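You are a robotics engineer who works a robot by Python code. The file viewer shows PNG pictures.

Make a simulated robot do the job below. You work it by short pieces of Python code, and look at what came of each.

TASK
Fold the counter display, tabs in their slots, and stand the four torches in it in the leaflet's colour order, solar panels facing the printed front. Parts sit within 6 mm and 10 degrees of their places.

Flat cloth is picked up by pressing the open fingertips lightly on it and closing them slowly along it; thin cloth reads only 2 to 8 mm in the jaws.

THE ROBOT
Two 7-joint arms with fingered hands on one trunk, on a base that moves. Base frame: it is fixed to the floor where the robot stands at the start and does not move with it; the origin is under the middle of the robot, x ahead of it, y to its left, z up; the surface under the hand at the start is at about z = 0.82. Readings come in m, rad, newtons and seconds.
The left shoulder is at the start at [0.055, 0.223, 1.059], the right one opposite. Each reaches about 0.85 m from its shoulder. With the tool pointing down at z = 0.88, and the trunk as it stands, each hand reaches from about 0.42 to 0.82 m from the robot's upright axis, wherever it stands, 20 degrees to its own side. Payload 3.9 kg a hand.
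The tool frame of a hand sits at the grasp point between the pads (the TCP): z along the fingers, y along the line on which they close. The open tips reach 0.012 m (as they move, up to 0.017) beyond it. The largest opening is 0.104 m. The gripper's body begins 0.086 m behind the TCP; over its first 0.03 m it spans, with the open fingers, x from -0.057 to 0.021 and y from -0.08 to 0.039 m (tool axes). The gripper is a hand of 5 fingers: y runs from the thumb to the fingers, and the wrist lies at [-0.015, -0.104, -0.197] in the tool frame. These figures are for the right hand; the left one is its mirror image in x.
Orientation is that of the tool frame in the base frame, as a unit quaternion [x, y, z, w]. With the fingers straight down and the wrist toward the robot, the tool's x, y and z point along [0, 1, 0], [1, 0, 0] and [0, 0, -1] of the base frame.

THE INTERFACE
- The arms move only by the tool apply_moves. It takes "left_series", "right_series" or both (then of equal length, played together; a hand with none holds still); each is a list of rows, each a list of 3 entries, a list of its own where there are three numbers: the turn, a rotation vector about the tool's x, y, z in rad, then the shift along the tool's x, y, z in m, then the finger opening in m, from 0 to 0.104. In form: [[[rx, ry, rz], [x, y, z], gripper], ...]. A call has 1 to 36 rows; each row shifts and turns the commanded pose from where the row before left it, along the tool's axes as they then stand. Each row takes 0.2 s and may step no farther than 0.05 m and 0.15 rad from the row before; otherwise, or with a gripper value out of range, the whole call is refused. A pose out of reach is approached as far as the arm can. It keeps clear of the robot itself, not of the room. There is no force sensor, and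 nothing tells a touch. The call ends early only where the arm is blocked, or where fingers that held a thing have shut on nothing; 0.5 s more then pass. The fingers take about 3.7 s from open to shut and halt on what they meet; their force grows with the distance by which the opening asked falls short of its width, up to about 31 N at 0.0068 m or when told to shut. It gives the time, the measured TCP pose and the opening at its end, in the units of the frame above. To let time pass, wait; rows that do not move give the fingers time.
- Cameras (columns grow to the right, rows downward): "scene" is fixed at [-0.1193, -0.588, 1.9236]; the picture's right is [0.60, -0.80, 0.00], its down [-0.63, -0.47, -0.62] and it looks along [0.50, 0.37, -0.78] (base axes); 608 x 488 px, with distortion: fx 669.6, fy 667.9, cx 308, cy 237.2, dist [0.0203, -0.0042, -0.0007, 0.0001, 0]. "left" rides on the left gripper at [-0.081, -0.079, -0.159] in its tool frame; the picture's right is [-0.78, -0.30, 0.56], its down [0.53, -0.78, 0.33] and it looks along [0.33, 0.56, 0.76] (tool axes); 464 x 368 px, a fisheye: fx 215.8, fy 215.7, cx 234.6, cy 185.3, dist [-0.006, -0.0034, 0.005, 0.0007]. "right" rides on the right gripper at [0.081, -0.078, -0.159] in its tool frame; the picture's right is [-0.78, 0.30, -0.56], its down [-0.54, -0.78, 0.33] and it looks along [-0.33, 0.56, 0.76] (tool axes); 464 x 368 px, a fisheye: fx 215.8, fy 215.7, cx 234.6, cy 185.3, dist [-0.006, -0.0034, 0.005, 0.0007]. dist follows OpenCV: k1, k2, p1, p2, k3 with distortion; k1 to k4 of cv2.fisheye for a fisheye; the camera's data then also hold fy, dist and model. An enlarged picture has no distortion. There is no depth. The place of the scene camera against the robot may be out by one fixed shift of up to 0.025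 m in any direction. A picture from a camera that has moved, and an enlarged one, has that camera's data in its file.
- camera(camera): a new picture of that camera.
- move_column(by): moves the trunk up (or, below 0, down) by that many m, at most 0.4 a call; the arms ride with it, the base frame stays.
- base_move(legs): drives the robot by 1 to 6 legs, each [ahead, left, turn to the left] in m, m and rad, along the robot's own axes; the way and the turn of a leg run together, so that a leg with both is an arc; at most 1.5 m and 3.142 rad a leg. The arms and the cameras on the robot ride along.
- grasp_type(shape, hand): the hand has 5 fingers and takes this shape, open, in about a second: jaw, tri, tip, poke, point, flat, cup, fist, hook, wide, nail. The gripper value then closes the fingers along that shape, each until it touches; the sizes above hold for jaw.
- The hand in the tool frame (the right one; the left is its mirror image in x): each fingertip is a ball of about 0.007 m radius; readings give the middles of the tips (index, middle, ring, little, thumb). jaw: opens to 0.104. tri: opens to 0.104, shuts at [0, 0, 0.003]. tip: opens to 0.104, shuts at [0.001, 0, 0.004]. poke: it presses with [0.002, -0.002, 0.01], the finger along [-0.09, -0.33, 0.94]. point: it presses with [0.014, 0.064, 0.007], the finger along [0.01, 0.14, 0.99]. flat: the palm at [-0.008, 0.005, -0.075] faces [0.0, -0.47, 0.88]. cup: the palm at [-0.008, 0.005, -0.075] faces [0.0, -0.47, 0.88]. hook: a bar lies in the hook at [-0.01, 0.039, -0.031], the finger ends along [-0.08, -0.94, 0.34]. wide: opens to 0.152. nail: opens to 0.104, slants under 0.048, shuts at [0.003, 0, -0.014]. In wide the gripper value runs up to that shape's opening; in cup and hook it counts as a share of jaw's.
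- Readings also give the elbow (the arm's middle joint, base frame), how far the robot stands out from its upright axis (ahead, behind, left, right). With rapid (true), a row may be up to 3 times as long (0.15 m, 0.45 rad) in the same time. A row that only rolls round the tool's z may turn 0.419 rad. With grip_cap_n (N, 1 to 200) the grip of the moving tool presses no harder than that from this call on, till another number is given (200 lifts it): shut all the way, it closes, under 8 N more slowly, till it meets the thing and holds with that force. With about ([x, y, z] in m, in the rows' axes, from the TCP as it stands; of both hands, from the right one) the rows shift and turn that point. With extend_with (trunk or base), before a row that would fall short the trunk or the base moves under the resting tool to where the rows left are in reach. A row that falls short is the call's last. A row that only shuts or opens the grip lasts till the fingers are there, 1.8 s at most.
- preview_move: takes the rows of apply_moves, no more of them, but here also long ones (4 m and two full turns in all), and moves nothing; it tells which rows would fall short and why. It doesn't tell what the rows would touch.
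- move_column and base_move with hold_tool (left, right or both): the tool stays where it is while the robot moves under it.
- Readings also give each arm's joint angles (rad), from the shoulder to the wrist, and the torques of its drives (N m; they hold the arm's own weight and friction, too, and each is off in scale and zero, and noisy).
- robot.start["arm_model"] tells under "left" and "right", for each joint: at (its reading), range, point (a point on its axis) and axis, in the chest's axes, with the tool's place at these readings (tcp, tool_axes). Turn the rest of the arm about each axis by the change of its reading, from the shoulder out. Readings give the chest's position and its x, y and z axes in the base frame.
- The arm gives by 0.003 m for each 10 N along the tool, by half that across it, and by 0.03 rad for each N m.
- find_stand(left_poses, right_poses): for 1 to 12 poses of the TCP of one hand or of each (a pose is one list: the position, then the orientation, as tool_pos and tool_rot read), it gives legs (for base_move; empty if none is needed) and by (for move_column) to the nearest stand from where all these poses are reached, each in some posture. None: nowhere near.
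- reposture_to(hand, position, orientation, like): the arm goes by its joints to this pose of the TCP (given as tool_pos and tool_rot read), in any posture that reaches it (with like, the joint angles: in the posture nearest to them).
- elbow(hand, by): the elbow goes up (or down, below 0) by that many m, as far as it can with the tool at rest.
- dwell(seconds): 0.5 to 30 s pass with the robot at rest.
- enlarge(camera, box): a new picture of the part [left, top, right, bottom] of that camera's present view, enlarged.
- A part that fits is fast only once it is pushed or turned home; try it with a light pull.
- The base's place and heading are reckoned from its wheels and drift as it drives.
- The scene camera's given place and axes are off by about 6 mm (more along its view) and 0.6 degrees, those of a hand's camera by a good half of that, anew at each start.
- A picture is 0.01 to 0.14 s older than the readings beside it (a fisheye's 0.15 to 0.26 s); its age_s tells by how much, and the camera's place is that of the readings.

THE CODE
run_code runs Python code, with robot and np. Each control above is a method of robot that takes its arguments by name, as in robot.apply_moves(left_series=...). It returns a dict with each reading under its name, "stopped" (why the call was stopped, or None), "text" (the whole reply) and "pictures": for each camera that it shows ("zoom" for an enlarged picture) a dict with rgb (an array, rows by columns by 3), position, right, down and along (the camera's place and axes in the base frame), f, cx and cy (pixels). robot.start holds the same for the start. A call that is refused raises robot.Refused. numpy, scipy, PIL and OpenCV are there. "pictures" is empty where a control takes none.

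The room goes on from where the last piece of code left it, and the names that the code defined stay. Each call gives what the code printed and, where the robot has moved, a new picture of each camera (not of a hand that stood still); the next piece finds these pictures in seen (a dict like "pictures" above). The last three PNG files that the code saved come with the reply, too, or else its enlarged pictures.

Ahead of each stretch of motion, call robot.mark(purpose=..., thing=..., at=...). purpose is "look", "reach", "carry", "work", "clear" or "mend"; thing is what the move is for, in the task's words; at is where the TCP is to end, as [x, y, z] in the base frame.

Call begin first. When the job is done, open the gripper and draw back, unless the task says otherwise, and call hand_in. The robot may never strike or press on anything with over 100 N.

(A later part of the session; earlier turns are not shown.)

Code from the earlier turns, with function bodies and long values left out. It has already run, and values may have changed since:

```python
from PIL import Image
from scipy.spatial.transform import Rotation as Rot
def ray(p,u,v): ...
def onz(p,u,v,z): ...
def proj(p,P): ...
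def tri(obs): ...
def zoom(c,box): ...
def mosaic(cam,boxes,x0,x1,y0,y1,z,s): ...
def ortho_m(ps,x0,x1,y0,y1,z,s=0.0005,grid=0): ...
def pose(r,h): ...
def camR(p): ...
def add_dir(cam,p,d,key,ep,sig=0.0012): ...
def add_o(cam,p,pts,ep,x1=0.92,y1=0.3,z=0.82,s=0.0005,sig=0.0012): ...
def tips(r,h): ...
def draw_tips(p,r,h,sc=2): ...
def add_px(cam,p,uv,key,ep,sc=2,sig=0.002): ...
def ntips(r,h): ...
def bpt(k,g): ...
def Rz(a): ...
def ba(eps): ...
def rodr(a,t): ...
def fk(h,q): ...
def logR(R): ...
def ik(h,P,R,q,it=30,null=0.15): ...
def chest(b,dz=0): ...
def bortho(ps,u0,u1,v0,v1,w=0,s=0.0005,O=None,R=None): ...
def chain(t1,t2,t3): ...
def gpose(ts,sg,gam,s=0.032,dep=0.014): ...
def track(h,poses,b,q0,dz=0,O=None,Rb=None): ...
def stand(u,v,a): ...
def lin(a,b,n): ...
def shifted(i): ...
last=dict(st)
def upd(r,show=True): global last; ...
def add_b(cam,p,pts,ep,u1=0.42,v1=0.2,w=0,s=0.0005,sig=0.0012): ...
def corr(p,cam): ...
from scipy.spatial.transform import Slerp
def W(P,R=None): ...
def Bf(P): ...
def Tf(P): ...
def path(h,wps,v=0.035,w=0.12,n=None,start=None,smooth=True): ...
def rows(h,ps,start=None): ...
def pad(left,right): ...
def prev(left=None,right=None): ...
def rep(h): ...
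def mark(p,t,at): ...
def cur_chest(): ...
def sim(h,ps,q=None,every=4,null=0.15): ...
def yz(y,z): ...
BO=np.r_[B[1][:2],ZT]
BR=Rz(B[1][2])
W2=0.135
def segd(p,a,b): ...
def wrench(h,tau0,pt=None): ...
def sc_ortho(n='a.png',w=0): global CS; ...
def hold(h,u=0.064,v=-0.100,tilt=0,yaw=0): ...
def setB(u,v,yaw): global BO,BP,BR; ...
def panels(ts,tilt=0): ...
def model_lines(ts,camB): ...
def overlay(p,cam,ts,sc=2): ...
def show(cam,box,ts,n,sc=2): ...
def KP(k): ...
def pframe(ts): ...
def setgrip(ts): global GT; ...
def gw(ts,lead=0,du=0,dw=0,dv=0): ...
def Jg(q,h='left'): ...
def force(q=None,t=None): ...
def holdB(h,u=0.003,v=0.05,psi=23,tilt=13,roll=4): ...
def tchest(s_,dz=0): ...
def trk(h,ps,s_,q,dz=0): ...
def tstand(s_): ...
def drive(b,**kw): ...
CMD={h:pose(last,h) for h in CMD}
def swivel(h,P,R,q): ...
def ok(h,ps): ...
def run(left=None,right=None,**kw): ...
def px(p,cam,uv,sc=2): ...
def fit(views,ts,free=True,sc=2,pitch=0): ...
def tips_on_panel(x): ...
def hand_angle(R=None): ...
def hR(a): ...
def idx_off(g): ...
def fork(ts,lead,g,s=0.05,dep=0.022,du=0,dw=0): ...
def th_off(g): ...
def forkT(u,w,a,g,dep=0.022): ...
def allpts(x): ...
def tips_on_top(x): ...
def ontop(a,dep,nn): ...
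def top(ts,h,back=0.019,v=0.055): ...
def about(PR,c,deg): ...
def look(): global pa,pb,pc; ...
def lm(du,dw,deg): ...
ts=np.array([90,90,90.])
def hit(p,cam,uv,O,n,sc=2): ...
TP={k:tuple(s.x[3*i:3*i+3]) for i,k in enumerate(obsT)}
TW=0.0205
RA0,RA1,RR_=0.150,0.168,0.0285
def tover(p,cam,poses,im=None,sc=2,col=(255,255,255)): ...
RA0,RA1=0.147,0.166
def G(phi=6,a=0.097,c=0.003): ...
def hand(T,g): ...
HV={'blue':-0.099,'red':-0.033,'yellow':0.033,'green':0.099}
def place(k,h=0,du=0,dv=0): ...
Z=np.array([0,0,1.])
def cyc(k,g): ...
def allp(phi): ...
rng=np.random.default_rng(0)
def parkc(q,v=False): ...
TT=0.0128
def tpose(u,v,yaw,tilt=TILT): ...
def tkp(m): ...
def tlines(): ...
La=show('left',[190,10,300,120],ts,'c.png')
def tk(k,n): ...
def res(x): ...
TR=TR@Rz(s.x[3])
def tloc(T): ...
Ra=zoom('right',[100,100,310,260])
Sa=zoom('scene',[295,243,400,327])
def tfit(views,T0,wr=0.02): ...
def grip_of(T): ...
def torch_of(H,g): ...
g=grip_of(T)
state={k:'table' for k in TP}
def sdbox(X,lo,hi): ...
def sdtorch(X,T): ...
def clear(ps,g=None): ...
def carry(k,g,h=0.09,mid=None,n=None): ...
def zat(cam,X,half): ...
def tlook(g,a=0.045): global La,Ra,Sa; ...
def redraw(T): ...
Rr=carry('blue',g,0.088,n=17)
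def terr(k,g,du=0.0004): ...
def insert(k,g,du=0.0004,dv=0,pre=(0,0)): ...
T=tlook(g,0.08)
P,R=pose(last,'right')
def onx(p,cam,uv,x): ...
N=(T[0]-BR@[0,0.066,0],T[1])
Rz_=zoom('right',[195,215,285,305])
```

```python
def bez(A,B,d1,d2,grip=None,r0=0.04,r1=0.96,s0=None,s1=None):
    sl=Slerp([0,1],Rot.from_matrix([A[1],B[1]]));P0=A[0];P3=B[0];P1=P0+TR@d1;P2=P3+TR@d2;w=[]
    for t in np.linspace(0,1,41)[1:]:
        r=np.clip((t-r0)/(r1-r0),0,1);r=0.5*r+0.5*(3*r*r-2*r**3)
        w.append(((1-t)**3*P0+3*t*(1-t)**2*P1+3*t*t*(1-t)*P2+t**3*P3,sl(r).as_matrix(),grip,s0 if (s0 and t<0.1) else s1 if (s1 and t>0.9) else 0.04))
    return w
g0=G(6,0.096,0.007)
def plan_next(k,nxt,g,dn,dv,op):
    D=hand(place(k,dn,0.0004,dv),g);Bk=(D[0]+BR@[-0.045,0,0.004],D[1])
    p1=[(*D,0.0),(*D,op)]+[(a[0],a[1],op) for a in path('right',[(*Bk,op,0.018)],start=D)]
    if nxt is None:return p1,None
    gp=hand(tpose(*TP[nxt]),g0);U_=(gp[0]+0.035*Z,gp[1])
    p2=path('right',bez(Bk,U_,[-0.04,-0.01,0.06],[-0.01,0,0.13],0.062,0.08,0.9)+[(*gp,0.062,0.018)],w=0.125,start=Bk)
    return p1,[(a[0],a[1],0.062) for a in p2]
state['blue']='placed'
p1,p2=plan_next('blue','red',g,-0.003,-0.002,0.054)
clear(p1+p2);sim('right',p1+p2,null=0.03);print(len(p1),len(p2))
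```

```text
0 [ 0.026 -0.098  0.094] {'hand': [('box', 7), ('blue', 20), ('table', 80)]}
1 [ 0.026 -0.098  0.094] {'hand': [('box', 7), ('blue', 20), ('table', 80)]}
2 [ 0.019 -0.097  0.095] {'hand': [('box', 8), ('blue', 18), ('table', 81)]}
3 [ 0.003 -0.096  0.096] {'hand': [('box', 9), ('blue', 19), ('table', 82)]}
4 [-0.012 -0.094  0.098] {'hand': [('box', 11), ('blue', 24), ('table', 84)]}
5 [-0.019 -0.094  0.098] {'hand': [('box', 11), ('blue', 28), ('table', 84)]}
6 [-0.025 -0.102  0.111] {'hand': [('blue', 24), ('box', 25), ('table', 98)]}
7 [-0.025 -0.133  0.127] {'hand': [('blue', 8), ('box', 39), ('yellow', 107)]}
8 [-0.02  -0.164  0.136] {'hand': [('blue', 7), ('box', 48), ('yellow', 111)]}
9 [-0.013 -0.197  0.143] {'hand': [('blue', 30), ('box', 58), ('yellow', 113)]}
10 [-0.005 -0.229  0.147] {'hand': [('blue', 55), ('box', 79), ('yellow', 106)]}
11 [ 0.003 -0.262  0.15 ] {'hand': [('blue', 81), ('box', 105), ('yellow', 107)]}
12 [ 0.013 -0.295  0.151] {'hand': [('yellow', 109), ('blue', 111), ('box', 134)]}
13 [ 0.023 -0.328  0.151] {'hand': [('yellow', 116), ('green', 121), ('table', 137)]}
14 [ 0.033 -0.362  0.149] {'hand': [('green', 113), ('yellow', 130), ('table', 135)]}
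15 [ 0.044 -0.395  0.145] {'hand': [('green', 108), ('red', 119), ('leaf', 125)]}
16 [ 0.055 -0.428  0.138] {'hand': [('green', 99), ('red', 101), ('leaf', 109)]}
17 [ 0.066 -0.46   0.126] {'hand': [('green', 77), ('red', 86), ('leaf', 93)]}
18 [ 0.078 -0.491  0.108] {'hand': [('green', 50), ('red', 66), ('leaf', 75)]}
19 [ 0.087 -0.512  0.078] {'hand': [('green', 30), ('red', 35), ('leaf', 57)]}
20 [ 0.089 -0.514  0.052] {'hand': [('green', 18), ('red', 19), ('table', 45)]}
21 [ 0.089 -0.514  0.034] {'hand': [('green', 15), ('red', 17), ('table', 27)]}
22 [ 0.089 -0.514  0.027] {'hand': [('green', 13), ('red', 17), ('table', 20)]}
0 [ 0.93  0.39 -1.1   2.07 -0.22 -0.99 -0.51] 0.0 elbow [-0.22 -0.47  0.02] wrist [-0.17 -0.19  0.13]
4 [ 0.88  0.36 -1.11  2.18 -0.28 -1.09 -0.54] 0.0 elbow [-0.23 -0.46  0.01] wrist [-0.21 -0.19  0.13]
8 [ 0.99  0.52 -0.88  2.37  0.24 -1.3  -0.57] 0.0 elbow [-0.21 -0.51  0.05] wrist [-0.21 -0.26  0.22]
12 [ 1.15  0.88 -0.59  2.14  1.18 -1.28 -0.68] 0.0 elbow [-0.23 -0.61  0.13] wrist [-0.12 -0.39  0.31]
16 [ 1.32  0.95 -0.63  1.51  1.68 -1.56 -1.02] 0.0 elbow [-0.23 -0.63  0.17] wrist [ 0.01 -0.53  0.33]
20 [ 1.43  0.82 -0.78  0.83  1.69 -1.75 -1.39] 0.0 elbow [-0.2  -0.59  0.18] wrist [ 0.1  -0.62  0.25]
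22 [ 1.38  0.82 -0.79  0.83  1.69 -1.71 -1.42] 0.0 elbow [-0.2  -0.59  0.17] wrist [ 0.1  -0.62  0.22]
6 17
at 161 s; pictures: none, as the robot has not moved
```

```python
def plan_next(k,nxt,g,dn,dv,op,d1=(-0.06,-0.04,0.05),d2=(-0.04,0,0.13),bk=0.06):
    D=hand(place(k,dn,0.0004,dv),g);Bk=(D[0]+BR@[-bk,0,0.004],D[1])
    p1=[(*D,0.0),(*D,op)]
    gp=hand(tpose(*TP[nxt]),g0);U_=(gp[0]+0.035*Z,gp[1])
    p2=path('right',[(*Bk,op,0.02)]+bez(Bk,U_,list(d1),list(d2),0.062,0.08,0.9)+[(*gp,0.062,0.018)],w=0.125,start=D)
    return p1,[(a[0],a[1],op if i<3 else 0.062) for i,a in enumerate(p2)]
p1,p2=plan_next('blue','red',g,-0.003,-0.002,0.054)
clear(p2);sim('right',p1+p2,null=0.03,every=2);print(len(p1),len(p2));prev(right=p1+p2)
```

```text
0 [ 0.017 -0.097  0.095] {'hand': [('box', 8), ('blue', 18), ('table', 81)]}
1 [-0.002 -0.095  0.096] {'hand': [('box', 9), ('blue', 20), ('table', 82)]}
2 [-0.022 -0.093  0.098] {'hand': [('box', 11), ('blue', 29), ('table', 84)]}
3 [-0.042 -0.101  0.106] {'hand': [('box', 23), ('blue', 37), ('table', 92)]}
4 [-0.048 -0.136  0.121] {'hand': [('blue', 24), ('box', 38), ('yellow', 105)]}
5 [-0.046 -0.17   0.131] {'hand': [('blue', 26), ('box', 45), ('yellow', 110)]}
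6 [-0.041 -0.204  0.138] {'hand': [('blue', 44), ('box', 59), ('yellow', 110)]}
7 [-0.033 -0.237  0.142] {'hand': [('blue', 71), ('box', 83), ('yellow', 104)]}
8 [-0.025 -0.27   0.146] {'hand': [('blue', 98), ('yellow', 106), ('box', 112)]}
9 [-0.015 -0.303  0.147] {'hand': [('yellow', 108), ('blue', 124), ('green', 131)]}
10 [-0.004 -0.335  0.147] {'hand': [('yellow', 117), ('green', 119), ('table', 133)]}
11 [ 0.008 -0.368  0.146] {'hand': [('green', 113), ('yellow', 132), ('table', 132)]}
12 [ 0.021 -0.4    0.142] {'hand': [('green', 108), ('red', 116), ('table', 130)]}
13 [ 0.034 -0.432  0.136] {'hand': [('green', 98), ('red', 100), ('table', 125)]}
14 [ 0.049 -0.463  0.125] {'hand': [('green', 81), ('red', 87), ('leaf', 108)]}
15 [ 0.067 -0.492  0.107] {'hand': [('green', 54), ('red', 67), ('leaf', 85)]}
16 [ 0.083 -0.512  0.078] {'hand': [('green', 31), ('red', 35), ('leaf', 61)]}
17 [ 0.089 -0.514  0.052] {'hand': [('green', 18), ('red', 19), ('table', 45)]}
18 [ 0.089 -0.514  0.035] {'hand': [('green', 15), ('red', 17), ('table', 28)]}
19 [ 0.089 -0.514  0.027] {'hand': [('green', 13), ('red', 17), ('table', 20)]}
0 [ 0.93  0.39 -1.1   2.07 -0.22 -0.99 -0.51] 0.0 elbow [-0.22 -0.47  0.02] wrist [-0.17 -0.19  0.13]
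2 [ 0.92  0.38 -1.09  2.1  -0.24 -1.01 -0.52] 0.0 elbow [-0.22 -0.47  0.02] wrist [-0.18 -0.19  0.13]
4 [ 0.87  0.35 -1.12  2.2  -0.29 -1.12 -0.55] 0.0 elbow [-0.23 -0.46  0.01] wrist [-0.22 -0.19  0.13]
6 [ 0.88  0.43 -1.03  2.4  -0.1  -1.28 -0.58] 0.0 elbow [-0.23 -0.49  0.02] wrist [-0.24 -0.23  0.18]
8 [ 0.98  0.63 -0.77  2.46  0.44 -1.35 -0.54] 0.0 elbow [-0.22 -0.55  0.06] wrist [-0.22 -0.3   0.24]
10 [ 1.05  0.85 -0.58  2.35  0.96 -1.3  -0.57] 0.0 elbow [-0.24 -0.61  0.11] wrist [-0.17 -0.37  0.28]
12 [ 1.11  1.   -0.52  2.12  1.37 -1.3  -0.73] 0.0 elbow [-0.26 -0.64  0.15] wrist [-0.12 -0.43  0.31]
14 [ 1.2   1.03 -0.55  1.8   1.63 -1.45 -0.91] 0.0 elbow [-0.26 -0.64  0.16] wrist [-0.05 -0.5   0.33]
16 [ 1.34  0.96 -0.64  1.37  1.73 -1.67 -1.08] 0.0 elbow [-0.23 -0.63  0.18] wrist [ 0.02 -0.57  0.32]
18 [ 1.45  0.83 -0.76  0.88  1.68 -1.79 -1.33] 0.0 elbow [-0.2  -0.6   0.19] wrist [ 0.09 -0.62  0.28]
20 [ 1.39  0.82 -0.78  0.83  1.68 -1.73 -1.41] 0.0 elbow [-0.2  -0.59  0.18] wrist [ 0.1  -0.62  0.23]
21 [ 1.38  0.82 -0.78  0.83  1.68 -1.71 -1.42] 0.0 elbow [-0.2  -0.59  0.17] wrist [ 0.1  -0.62  0.22]
2 20
preview 22 every row is in reach
right fingertips at the last pose, as now bent (base frame): [[0.513, -0.399, 0.844], [0.53, -0.404, 0.844], [0.545, -0.407, 0.848], [0.564, -0.4, 0.86], [0.506, -0.451, 0.845]]
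at 161 s; pictures: scene
```

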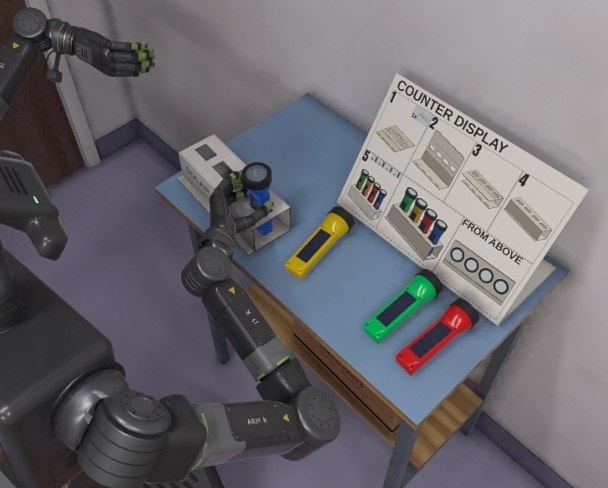

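```python
hpts=np.array([[x,y,z+dz] for x,dz in((-0.052,-0.014),(-0.034,-0.002),(-0.01,0.001),(0.014,0)) for (y,z) in((0.03,0.01),(0.045,0.01),(0.058,-0.025),(0.045,-0.07))]+[[x,y,z] for x in(-0.055,0.015) for y,z in((-0.05,-0.08),(-0.05,-0.12))]+[[0,-0.03,0.01],[0,-0.045,0.01],[0,-0.052,-0.016],[0.024,-0.03,-0.08],[0.1,-0.078,-0.159],[0.035,-0.104,-0.197],[-0.065,-0.104,-0.197]])
cp,cr=cur_chest();pts=fk('right',np.array(last['right_joint angles']))[2];SH=cp+cr@pts[1];print(Tf(cp+pts@cr.T))
def wd(ps): return np.array([np.linalg.norm(a[0]+a[1]@[-0.015,-0.104,-0.197]-SH) for a in ps])
def cl_pl(ps): return np.array([min(sdtorch(a[0]+hpts@a[1].T,place(k)).min() for k in state if state[k]=='placed') for a in ps])
print(wd(p2).round(3))
def plan_next(k,nxt,g,dn,dv,op,d1=(-0.06,-0.04,0.05),d2=(-0.04,0,0.13),bk=0.06,r=(0.08,0.9),yaw=0):
    D=hand(place(k,dn,0.0004,dv),g);Bk=(D[0]+BR@[-bk,0,0.004],D[1])
    p1=[(*D,0.0),(*D,op)]
    gp=hand(tpose(*TP[nxt]),g0);U_=(gp[0]+0.035*Z,gp[1])
    b=bez(Bk,U_,list(d1),list(d2),0.062,*r)
    b=[(a[0],Rz(np.radians(yaw)*np.sin(np.pi*((i+1)/40)**0.6))@a[1],*a[2:]) for i,a in enumerate(b)]
    p2=path('right',[(*Bk,op,0.02)]+b+[(*gp,0.062,0.018)],w=0.125,start=D)
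    return p1,[(a[0],a[1],op if i<3 else 0.062) for i,a in enumerate(p2)]
out=[]
for bk in(0.04,0.05):
 for d1 in[(-0.03,-0.04,0.03),(-0.03,-0.04,0.08),(-0.03,-0.02,0.12),(-0.02,-0.06,0.0)]:
  for r in[(0,0.9),(0,0.7),(0,0.55)]:
   for yaw in(0,12):
    p1,p2=plan_next('blue','red',g,-0.003,-0.002,0.054,d1,(-0.01,0,0.13),bk,r,yaw);out.append((wd(p2).min().round(3),cl_pl(p2[3:]).min().round(3),len(p2),bk,d1,r,yaw))
for o in sorted(out,reverse=True):
    if o[1]>0.012:print(o)
```

```text
[[-0.4572 -0.3191  0.2377]
 [-0.4497 -0.3882  0.2379]
 [-0.3808 -0.4175  0.1742]
 [-0.2108 -0.4683  0.0276]
 [-0.1879 -0.3762  0.0552]
 [-0.1747 -0.1876  0.1361]
 [-0.1295 -0.1567  0.1311]]
[0.349 0.335 0.322 0.3   0.268 0.251 0.248 0.259 0.28  0.309 0.344 0.383
 0.425 0.468 0.514 0.559 0.588 0.593 0.593 0.593]
(np.float64(0.287), np.float64(0.015), 20, 0.05, (-0.03, -0.02, 0.12), (0, 0.9), 12)
at 161 s; pictures: none, as the robot has not moved
```

```python
def tune(k,nxt,g,dn,dv,op,N=250):
    best=None
    for i in range(N):
        bk=rng.uniform(0.04,0.065);d1=(rng.uniform(-0.06,0),rng.uniform(-0.12,0.02),rng.uniform(0.03,0.2));r=(0,rng.uniform(0.75,0.95));yaw=rng.uniform(0,18);d2=(rng.uniform(-0.02,0.01),0,0.12)
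        p1,p2=plan_next(k,nxt,g,dn,dv,op,d1,d2,bk,r,yaw);a,b=wd(p2).min(),cl_pl(p2[3:]).min()
        sc=min(a-0.292,0)+min(b-0.018,0)-0.0006*len(p2)-0.00005*yaw
        if best is None or sc>best[0]:best=(sc,a,b,len(p2),bk,d1,r,yaw,p1,p2)
    print(best[:8]);return best[8:]
p1,p2=tune('blue','red',g,-0.003,-0.002,0.054)
clear(p2);sim('right',p1+p2,null=0.03,every=3);print(wd(p2).round(3))
```

```text
(-0.014091390986584913, np.float64(0.29204805625255964), np.float64(0.019342903161447125), 22, 0.05150943433871376, (-0.028681093583910508, -0.018452464150607653, 0.1662962585993182), (0, 0.756944875441686), 17.827819731698302)
0 [ 0.017 -0.097  0.095] {'hand': [('blue', 4), ('box', 9), ('table', 82)]}
1 [-0.003 -0.095  0.097] {'hand': [('blue', 11), ('box', 11), ('table', 84)]}
2 [-0.022 -0.093  0.098] {'hand': [('box', 12), ('blue', 25), ('table', 85)]}
3 [-0.027 -0.095  0.11 ] {'hand': [('box', 24), ('blue', 27), ('table', 97)]}
4 [-0.029 -0.105  0.134] {'hand': [('blue', 23), ('box', 48), ('table', 120)]}
5 [-0.029 -0.123  0.155] {'hand': [('blue', 19), ('box', 69), ('yellow', 135)]}
6 [-0.025 -0.146  0.171] {'hand': [('blue', 20), ('box', 84), ('yellow', 144)]}
7 [-0.02  -0.171  0.181] {'hand': [('blue', 27), ('box', 94), ('yellow', 152)]}
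8 [-0.014 -0.199  0.188] {'hand': [('blue', 42), ('box', 104), ('yellow', 152)]}
9 [-0.006 -0.228  0.191] {'hand': [('blue', 63), ('box', 118), ('yellow', 151)]}
10 [ 0.002 -0.258  0.192] {'hand': [('blue', 89), ('box', 135), ('yellow', 152)]}
11 [ 0.011 -0.289  0.19 ] {'hand': [('blue', 116), ('yellow', 151), ('box', 156)]}
12 [ 0.02  -0.321  0.186] {'hand': [('blue', 146), ('yellow', 151), ('green', 155)]}
13 [ 0.031 -0.356  0.178] {'hand': [('green', 141), ('yellow', 157), ('leaf', 162)]}
14 [ 0.043 -0.392  0.168] {'hand': [('green', 129), ('red', 141), ('leaf', 143)]}
15 [ 0.054 -0.427  0.154] {'hand': [('green', 114), ('red', 116), ('leaf', 124)]}
16 [ 0.066 -0.46   0.136] {'hand': [('green', 86), ('red', 93), ('leaf', 105)]}
17 [ 0.077 -0.49   0.112] {'hand': [('green', 62), ('red', 67), ('leaf', 87)]}
18 [ 0.087 -0.511  0.08 ] {'hand': [('red', 36), ('green', 38), ('leaf', 67)]}
19 [ 0.089 -0.514  0.053] {'hand': [('red', 12), ('green', 23), ('table', 45)]}
20 [ 0.089 -0.514  0.035] {'hand': [('red', 4), ('green', 17), ('table', 27)]}
21 [ 0.089 -0.514  0.027] {'hand': [('red', 2), ('green', 15), ('table', 19)]}
0 [ 0.93  0.39 -1.1   2.07 -0.22 -0.99 -0.51] 0.0 elbow [-0.22 -0.47  0.02] wrist [-0.17 -0.19  0.13]
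3 [ 0.89  0.37 -1.11  2.15 -0.26 -1.07 -0.54] 0.0 elbow [-0.22 -0.47  0.01] wrist [-0.2  -0.19  0.13]
6 [ 1.02  0.51 -1.03  2.3   0.16 -1.03 -0.61] 0.0 elbow [-0.2  -0.51  0.06] wrist [-0.2  -0.24  0.19]
9 [ 1.33  0.76 -0.88  2.22  1.05 -1.05 -0.71] 0.0 elbow [-0.19 -0.58  0.16] wrist [-0.15 -0.31  0.3 ]
12 [ 1.48  0.88 -0.83  1.94  1.62 -1.25 -0.92] 0.0 elbow [-0.21 -0.61  0.2 ] wrist [-0.08 -0.38  0.36]
15 [ 1.56  0.89 -0.87  1.53  1.86 -1.57 -1.06] 0.0 elbow [-0.21 -0.61  0.21] wrist [ 0.01 -0.47  0.37]
18 [ 1.62  0.83 -0.96  1.    1.87 -1.82 -1.25] 0.0 elbow [-0.19 -0.59  0.22] wrist [ 0.09 -0.56  0.33]
21 [ 1.49  0.85 -0.96  0.83  1.81 -1.69 -1.4 ] 0.0 elbow [-0.2 -0.6  0.2] wrist [ 0.1  -0.62  0.25]
23 [ 1.44  0.85 -0.95  0.83  1.8  -1.66 -1.43] 0.0 elbow [-0.2  -0.6   0.18] wrist [ 0.1  -0.62  0.22]
[0.349 0.335 0.321 0.308 0.295 0.292 0.3   0.316 0.337 0.362 0.39  0.42
 0.451 0.483 0.516 0.548 0.573 0.585 0.593 0.593 0.593 0.593]
at 161 s; pictures: none, as the robot has not moved
```

```python
def go_next(k,nxt,p1,p2):
    mark('clear',k+' torch',p2[2][0])
    run(right=p1);print(last['right_fingertips'])
    if last['right_grip_width']<p1[-1][2]-0.003:print('not open');return False
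    mark('reach',nxt+' torch',p2[-1][0])
    return ok('right',p2) and run(right=p2)
def plook(nxt):
    global Ra,Sa,Sb
    ps_=[tpose(*TP[k]) if state[k]!='placed' else place(k) for k in TP];T=tpose(*TP[nxt])
    Ra=zoom('right',[100,100,310,280]);Image.fromarray(tover(Ra,'right',ps_)).save('a.png')
    Sa=zat('scene',T[0]+T[1]@[0.07,0,0],42);Image.fromarray(tover(Sa,'scene',ps_)).save('b.png')
    Sb=zoom('scene',[150,100,345,256]);Image.fromarray(tover(Sb,'scene',ps_,overlay(Sb,'scene',ts))).save('c.png')
    print(last['right_fingertips']);tloc(T)
if go_next('blue','red',p1,p2):
    e=pose(last,'right')[0]-CMD['right'][0]
    if np.linalg.norm(e)<0.004: run(right=[(*CMD['right'],0.0)],grip_cap_n=15)
plook('red')
```

```text
["right joints allow a turn about the tool's z of: [0.873, -2.967]"]
t 162.5 chest [-0.0198  0.0162  1.0654]
right B [ 0.0617 -0.0985  0.0945] err(B,mm) [0.5 1.  0.1] rot err(B,deg) [-0.1  0.1  0.1] grip 0.054 
   q [ 0.942  0.389 -1.1    2.075 -0.218 -0.998 -0.511] tau [12.62  0.01  5.77  4.24 -0.94  0.56  0.2 ] elbow [-0.1439 -0.4964  0.0248]
[[0.0054, 0.0338, 0.0042], [-0.0112, 0.0345, 0.0042], [-0.0272, 0.0336, 0.0], [-0.0408, 0.0317, -0.0102], [-0.0006, -0.0359, 0.0025]]
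sim right 0.0 [ 1.44  0.85 -0.95  0.83  1.81 -1.66 -1.43]
["right joints allow a turn about the tool's z of: [4.014, -0.349]"]
t 167.5 chest [-0.0191  0.0151  1.0667]
right B [ 0.1626 -0.5076  0.0275] err(B,mm) [0.4 0.6 0.8] rot err(B,deg) [0.1 0.1 0.3] grip 0.0626 
   q [ 1.426  0.843 -0.913  0.836  1.78  -1.67  -1.419] tau [15.94  3.96  5.48  2.25  0.66  0.14  0.15] elbow [-0.1196 -0.622   0.1814]
["right joints allow a turn about the tool's z of: [4.014, -0.349]"]
t 169.4 chest [-0.019   0.0152  1.0667]
right B [ 0.1627 -0.5074  0.0277] err(B,mm) [0.4 0.9 1. ] rot err(B,deg) [0.1 0.1 0.3] grip 0.0338 
   q [ 1.426  0.843 -0.915  0.836  1.78  -1.67  -1.419] tau [15.7   3.95  5.36  2.05  0.64  0.    0.08] elbow [-0.1196 -0.622   0.1814]
[[0.0059, 0.0234, 0.0046], [-0.0109, 0.0228, 0.0046], [-0.0278, 0.0238, -0.0005], [-0.0435, 0.0219, -0.0115], [0.0009, -0.0278, 0.0038]]
tips in torch frame [[ 0.0901  0.0242  0.0041]
 [ 0.1068  0.0237  0.0023]
 [ 0.1241  0.0248  0.0056]
 [ 0.1409  0.0229  0.0148]
 [ 0.0954 -0.0269  0.0042]]
at 169 s; pictures: scene, right, a.png, b.png, c.png
```

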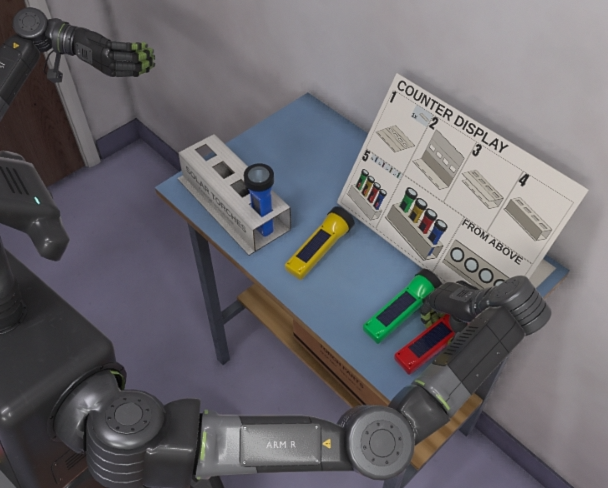

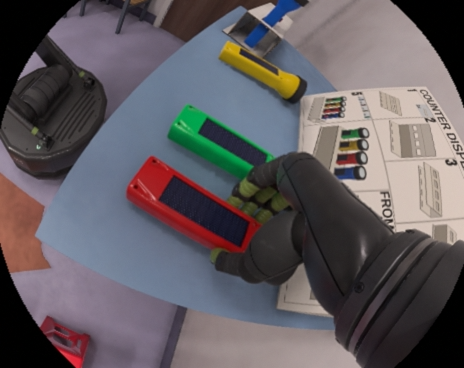

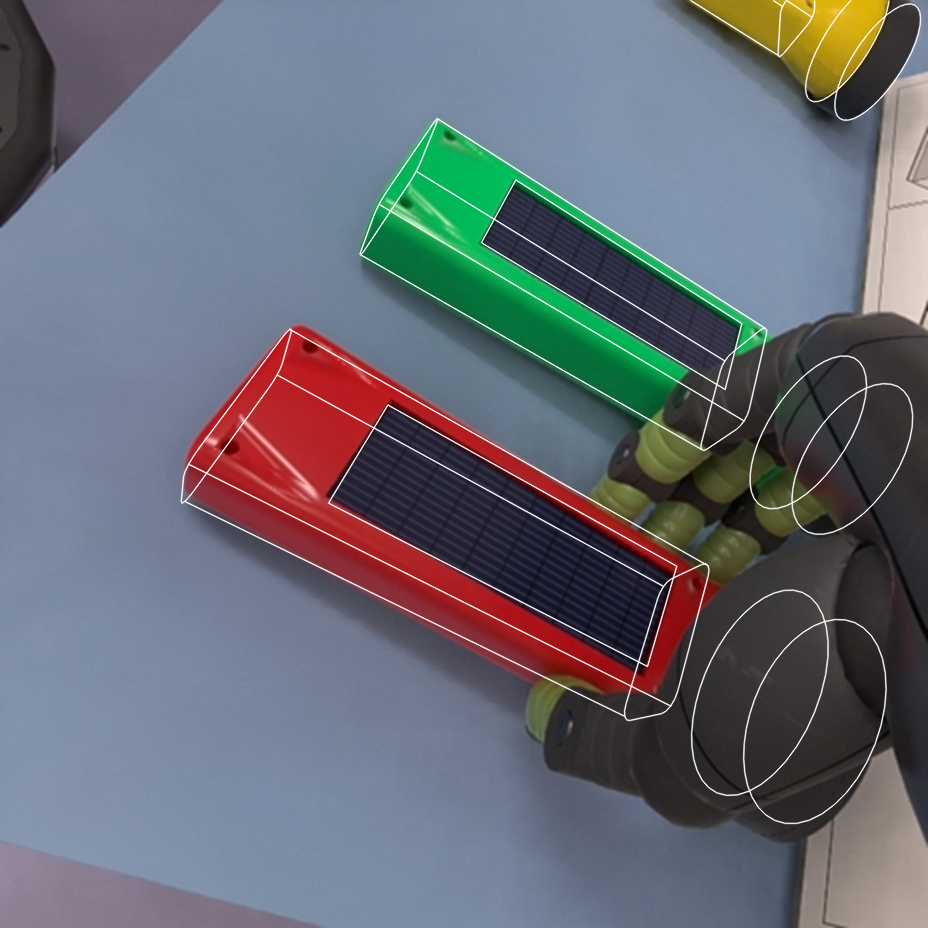

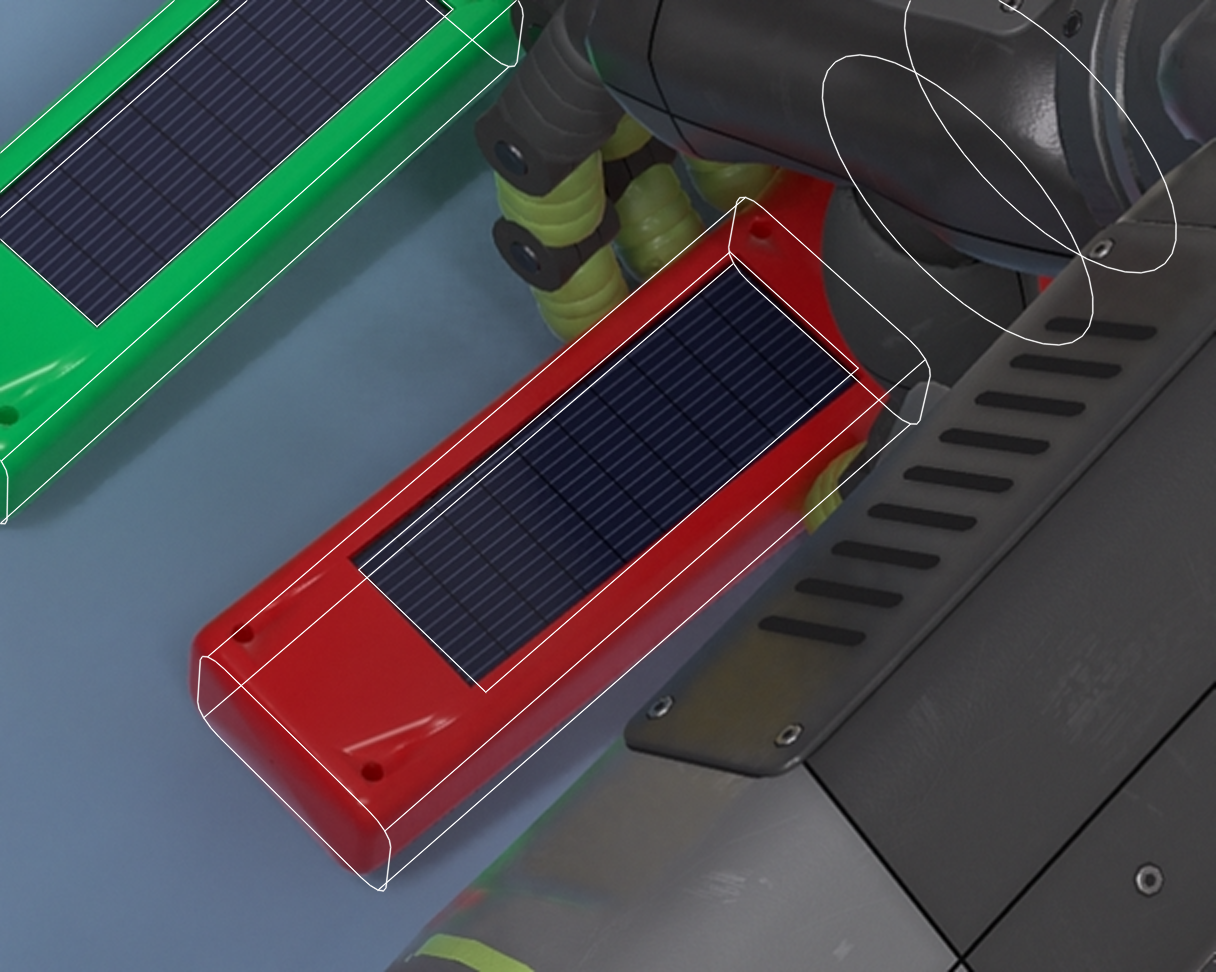

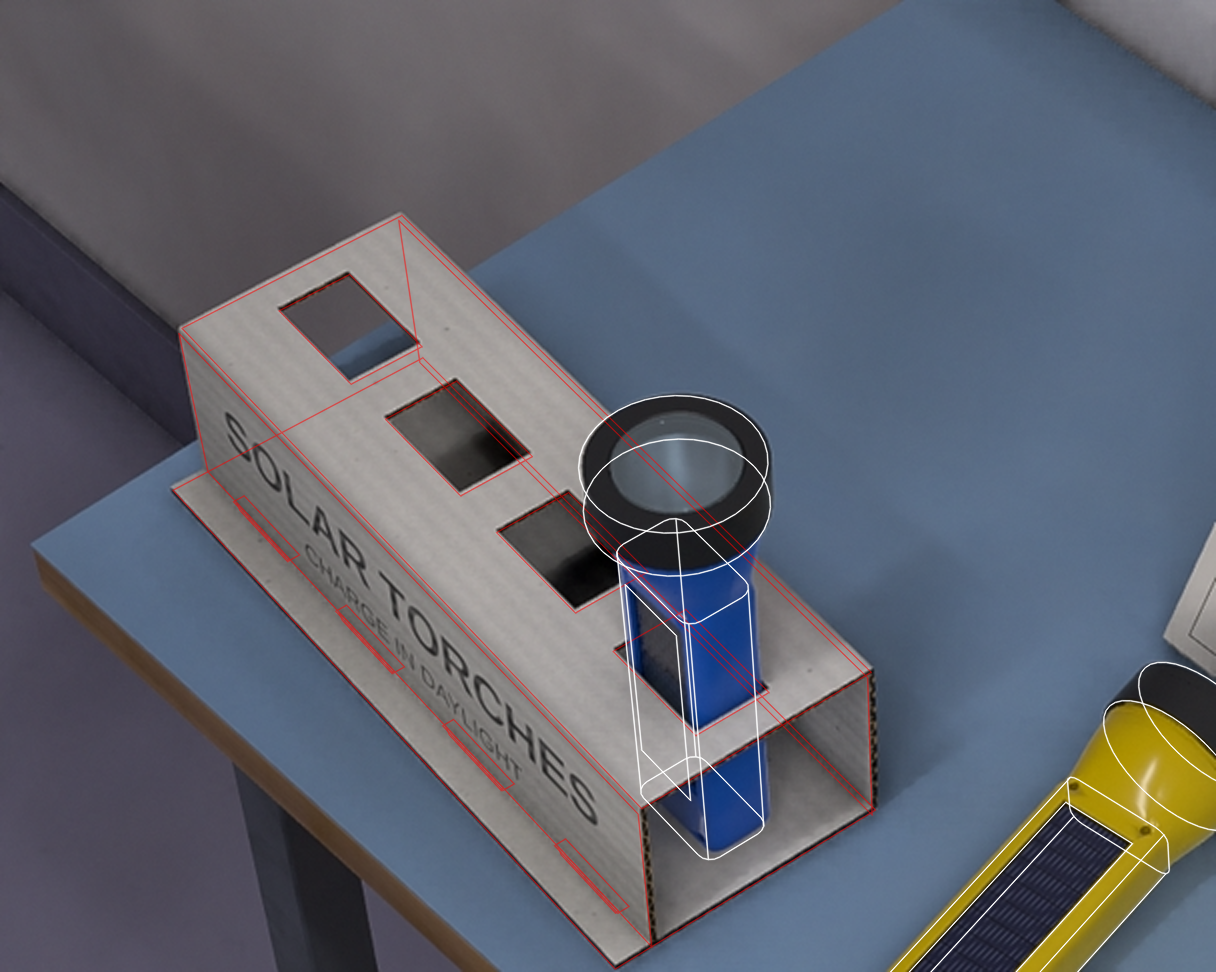

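```python
T=tfit([(Ra,'right',{'pTL':(390,400),'pTR':(329,497),'pHL':(674,573),'pHR':(642,673)}),(Sa,'scene',{'pTL':(348,558),'pTR':(472,687),'pHL':(730,261),'pHR':(855,382)})],tpose(*TP['red']))
g=grip_of(T);print(g);state['red']='hand'
def place(k,h=0,du=0,dv=0,lean=0):
    O=np.array([0.061+du,HV[k]+dv,h]);c=np.array([0.061+du,HV[k]+dv,0.0685]);L=rodr(np.array([-1.,0,0]),np.radians(lean))
    return BO+BR@(c+L@(O-c)),BR@L@np.c_[[0,0,1.],[0,1.,0],[-1.,0,0]]
tpts=np.array([[a,b,c] for a in np.linspace(0,0.118,9) for b in(-TW,0,TW) for c in(-TT,0,TT)]+[[a,r_*np.cos(t),r_*np.sin(t)] for a,r_ in((0.133,0.024),(RA0,RR_),(RA1+.002,RR_)) for t in np.arange(12)*np.pi/6])
thumb=np.array([[0.0005,-0.028,0.003],[0,-0.032,-0.007],[0,-0.036,-0.016],[0,-0.038,-0.03],[0,-0.039,-0.045]])
def cl_t(ps,g):
    o=[]
    for H in ps:
        T=torch_of(H,g);X=T[0]+tpts@T[1].T;Y=H[0]+hpts@H[1].T;pl=[place(k) for k in state if state[k]=='placed']
        o.append([min(sdtorch(X,p).min() for p in pl),min(sdtorch(Y,p).min() for p in pl),sdbox(Bf(X),[0.014,-W2,0],[0.108,W2,0.07]).min(),min(sdtorch(H[0]+thumb@H[1].T,p).min()-0.0085 for p in pl)])
    return np.array(o)
def tune_carry(k,g,N=300,h=0.088,lean=5):
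    A=CMD['right'];H=hand(place(k,h,-0.0005,-0.0012,lean),g);best=None;up=TR.T@place(k,h,0,0,lean)[1][:,0]
    for i in range(N):
        d1=[rng.uniform(-0.04,-0.01),0,rng.uniform(0.08,0.25)];d2=up*rng.uniform(0.02,0.2)+[rng.uniform(-0.08,0.02),rng.uniform(-0.02,0.04),0];r0=rng.uniform(0.04,0.6);r1=rng.uniform(0.85,1)
        w=bez(A,H,d1,d2,None,r0,r1,0.02,0.025);ps=path('right',w,w=0.12,start=A);c=cl_t(w[20:],g)[:,:3].min();a=wd(ps).min()
        sc=min(a-0.3,0)+min(c-0.016,0)-0.0005*len(ps)
        if best is None or sc>best[0]:best=(sc,a,c,len(ps),d1,d2,r0,r1,ps)
    print(best[:8]);return best[8]
Rr=tune_carry('red',g);clear(Rr,g);sim('right',Rr,null=0.03,every=3)
```

```text
tfit [-0.33 -0.5  -1.82  0.62  0.71 -2.1 ] rms 0.36
(array([0.0967, 0.0013, 0.0097]), array([[-0.9947, -0.0412, -0.0941],
       [-0.0402,  0.9991, -0.0124],
       [ 0.0945, -0.0085, -0.9955]]))
(np.float64(-0.013372607870835732), np.float64(0.3935633752373338), np.float64(0.01512739212916427), 25, [-0.03808200350348466, 0, 0.19019562868965567], array([-0.0686,  0.0236,  0.1893]), 0.5326511466218777, 0.9998218978510155)
0 [ 0.087 -0.513  0.035] {'hand': [('green', 16), ('table', 27), ('leaf', 52)], 'torch': [('table', 5), ('leaf', 23), ('green', 35)]}
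1 [ 0.083 -0.51   0.054] {'hand': [('green', 21), ('table', 46), ('leaf', 61)], 'torch': [('table', 24), ('leaf', 33), ('green', 36)]}
2 [ 0.078 -0.502  0.076] {'hand': [('green', 33), ('table', 68), ('leaf', 72)], 'torch': [('green', 37), ('leaf', 44), ('table', 46)]}
3 [ 0.069 -0.483  0.109] {'hand': [('green', 59), ('leaf', 90), ('table', 101)], 'torch': [('green', 45), ('leaf', 62), ('table', 79)]}
4 [ 0.06  -0.457  0.137] {'hand': [('green', 88), ('leaf', 107), ('table', 129)], 'torch': [('green', 60), ('leaf', 79), ('table', 107)]}
5 [ 0.052 -0.428  0.163] {'hand': [('green', 118), ('leaf', 122), ('table', 155)], 'torch': [('green', 81), ('leaf', 94), ('table', 132)]}
6 [ 0.043 -0.396  0.185] {'hand': [('leaf', 136), ('green', 147), ('table', 177)], 'torch': [('leaf', 108), ('green', 108), ('table', 154)]}
7 [ 0.036 -0.363  0.204] {'hand': [('leaf', 149), ('green', 167), ('yellow', 183)], 'torch': [('leaf', 121), ('green', 138), ('table', 174)]}
8 [ 0.028 -0.328  0.221] {'hand': [('leaf', 161), ('blue', 162), ('yellow', 188)], 'torch': [('leaf', 132), ('green', 168), ('yellow', 181)]}
9 [ 0.022 -0.292  0.236] {'hand': [('blue', 134), ('leaf', 171), ('box', 192)], 'torch': [('leaf', 143), ('blue', 153), ('yellow', 181)]}
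10 [ 0.015 -0.255  0.249] {'hand': [('blue', 110), ('leaf', 181), ('box', 185)], 'torch': [('blue', 124), ('leaf', 153), ('box', 182)]}
11 [ 0.01  -0.218  0.259] {'hand': [('blue', 93), ('box', 182), ('leaf', 190)], 'torch': [('blue', 100), ('leaf', 161), ('box', 172)]}
12 [ 0.005 -0.183  0.265] {'hand': [('blue', 87), ('box', 183), ('leaf', 199)], 'torch': [('blue', 83), ('box', 161), ('leaf', 167)]}
13 [ 0.002 -0.155  0.269] {'hand': [('blue', 86), ('box', 184), ('leaf', 206)], 'torch': [('blue', 73), ('box', 152), ('leaf', 171)]}
14 [ 0.    -0.132  0.27 ] {'hand': [('blue', 86), ('box', 184), ('leaf', 212)], 'torch': [('blue', 66), ('box', 144), ('leaf', 176)]}
15 [-0.001 -0.112  0.269] {'hand': [('blue', 85), ('box', 182), ('leaf', 217)], 'torch': [('blue', 59), ('box', 133), ('leaf', 180)]}
16 [-0.001 -0.094  0.267] {'hand': [('blue', 83), ('box', 178), ('leaf', 222)], 'torch': [('blue', 51), ('box', 122), ('leaf', 184)]}
17 [-0.001 -0.078  0.264] {'hand': [('blue', 82), ('box', 174), ('leaf', 225)], 'torch': [('blue', 43), ('box', 110), ('table', 179)]}
18 [-0.001 -0.064  0.259] {'hand': [('blue', 81), ('box', 168), ('leaf', 225)], 'torch': [('blue', 32), ('box', 98), ('table', 169)]}
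19 [ 0.001 -0.051  0.253] {'hand': [('blue', 81), ('box', 161), ('leaf', 225)], 'torch': [('blue', 23), ('box', 86), ('table', 159)]}
20 [ 0.003 -0.039  0.244] {'hand': [('blue', 74), ('box', 152), ('leaf', 224)], 'torch': [('blue', 16), ('box', 75), ('table', 148)]}
21 [ 0.006 -0.03   0.232] {'hand': [('blue', 65), ('box', 141), ('table', 214)], 'torch': [('blue', 16), ('box', 62), ('table', 135)]}
22 [ 0.011 -0.023  0.217] {'hand': [('blue', 52), ('box', 125), ('table', 198)], 'torch': [('blue', 18), ('box', 46), ('table', 119)]}
23 [ 0.019 -0.02   0.195] {'hand': [('blue', 31), ('box', 104), ('table', 161)], 'torch': [('blue', 23), ('box', 26), ('table', 99)]}
24 [ 0.022 -0.02   0.184] {'hand': [('blue', 21), ('box', 94), ('table', 144)], 'torch': [('box', 16), ('blue', 23), ('table', 89)]}
0 [ 1.43  0.85 -0.91  0.85  1.78 -1.68 -1.4 ] 0.0 elbow [-0.2  -0.6   0.18] wrist [ 0.09 -0.62  0.23]
3 [ 1.51  0.89 -0.88  1.05  1.81 -1.74 -1.18] 0.0 elbow [-0.21 -0.61  0.2 ] wrist [ 0.08 -0.59  0.31]
6 [ 1.63  0.83 -0.89  1.27  1.86 -1.74 -0.86] 0.0 elbow [-0.19 -0.6   0.23] wrist [ 0.05 -0.5   0.38]
9 [ 1.75  0.67 -0.94  1.36  1.86 -1.69 -0.59] 0.0 elbow [-0.16 -0.55  0.26] wrist [ 0.03 -0.4   0.43]
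12 [ 1.85  0.49 -1.01  1.45  1.73 -1.55 -0.41] 0.0 elbow [-0.14 -0.49  0.29] wrist [-0.02 -0.28  0.46]
15 [ 1.92  0.39 -1.13  1.64  1.44 -1.39 -0.3 ] 0.0 elbow [-0.14 -0.46  0.31] wrist [-0.09 -0.2   0.45]
18 [ 1.95  0.31 -1.28  1.8   1.07 -1.31 -0.17] 0.0 elbow [-0.13 -0.44  0.31] wrist [-0.15 -0.15  0.41]
21 [ 1.9   0.22 -1.46  1.91  0.6  -1.3  -0.07] 0.0 elbow [-0.13 -0.41  0.3 ] wrist [-0.18 -0.11  0.33]
24 [ 1.74  0.19 -1.61  1.92  0.15 -1.3  -0.04] 0.0 elbow [-0.12 -0.4   0.24] wrist [-0.18 -0.1   0.23]
at 169 s; pictures: none, as the robot has not moved
```

```python
mark('carry','red torch',hand(place('red'),g)[0])
run(right=path('right',[Rr[1][:2]],n=3))
print(last['right_fingertips'])
T=torch_of(pose(last,'right'),g)
Ra=zoom('right',[100,100,310,280]);Image.fromarray(tover(Ra,'right',[T,tpose(*TP['green'])])).save('a.png')
Sa=zat('scene',T[0]+T[1]@[0.07,0,0],42);Image.fromarray(tover(Sa,'scene',[T])).save('b.png')
La=zat('left',T[0]+T[1]@[0.09,0,0],30);Image.fromarray(tover(La,'left',[T])).save('c.png')
```

```text
["right joints allow a turn about the tool's z of: [4.189, -0.524]"]
t 170.4 chest [-0.0191  0.0151  1.0667]
right B [ 0.1572 -0.505   0.0542] err(B,mm) [ 1.2  0.1 -0.1] rot err(B,deg) [0.1 0.1 0.3] grip 0.0337 
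   q [ 1.454  0.862 -0.897  0.895  1.784 -1.703 -1.354] tau [16.3   3.8   5.98  2.5   0.8   0.03  0.13] elbow [-0.1219 -0.6262  0.1886]
[[0.0059, 0.0234, 0.0046], [-0.0109, 0.0228, 0.0046], [-0.0278, 0.0238, -0.0005], [-0.0416, 0.0207, -0.0121], [0.0009, -0.0278, 0.0038]]
at 170 s; pictures: scene, right, a.png, b.png, c.png
```

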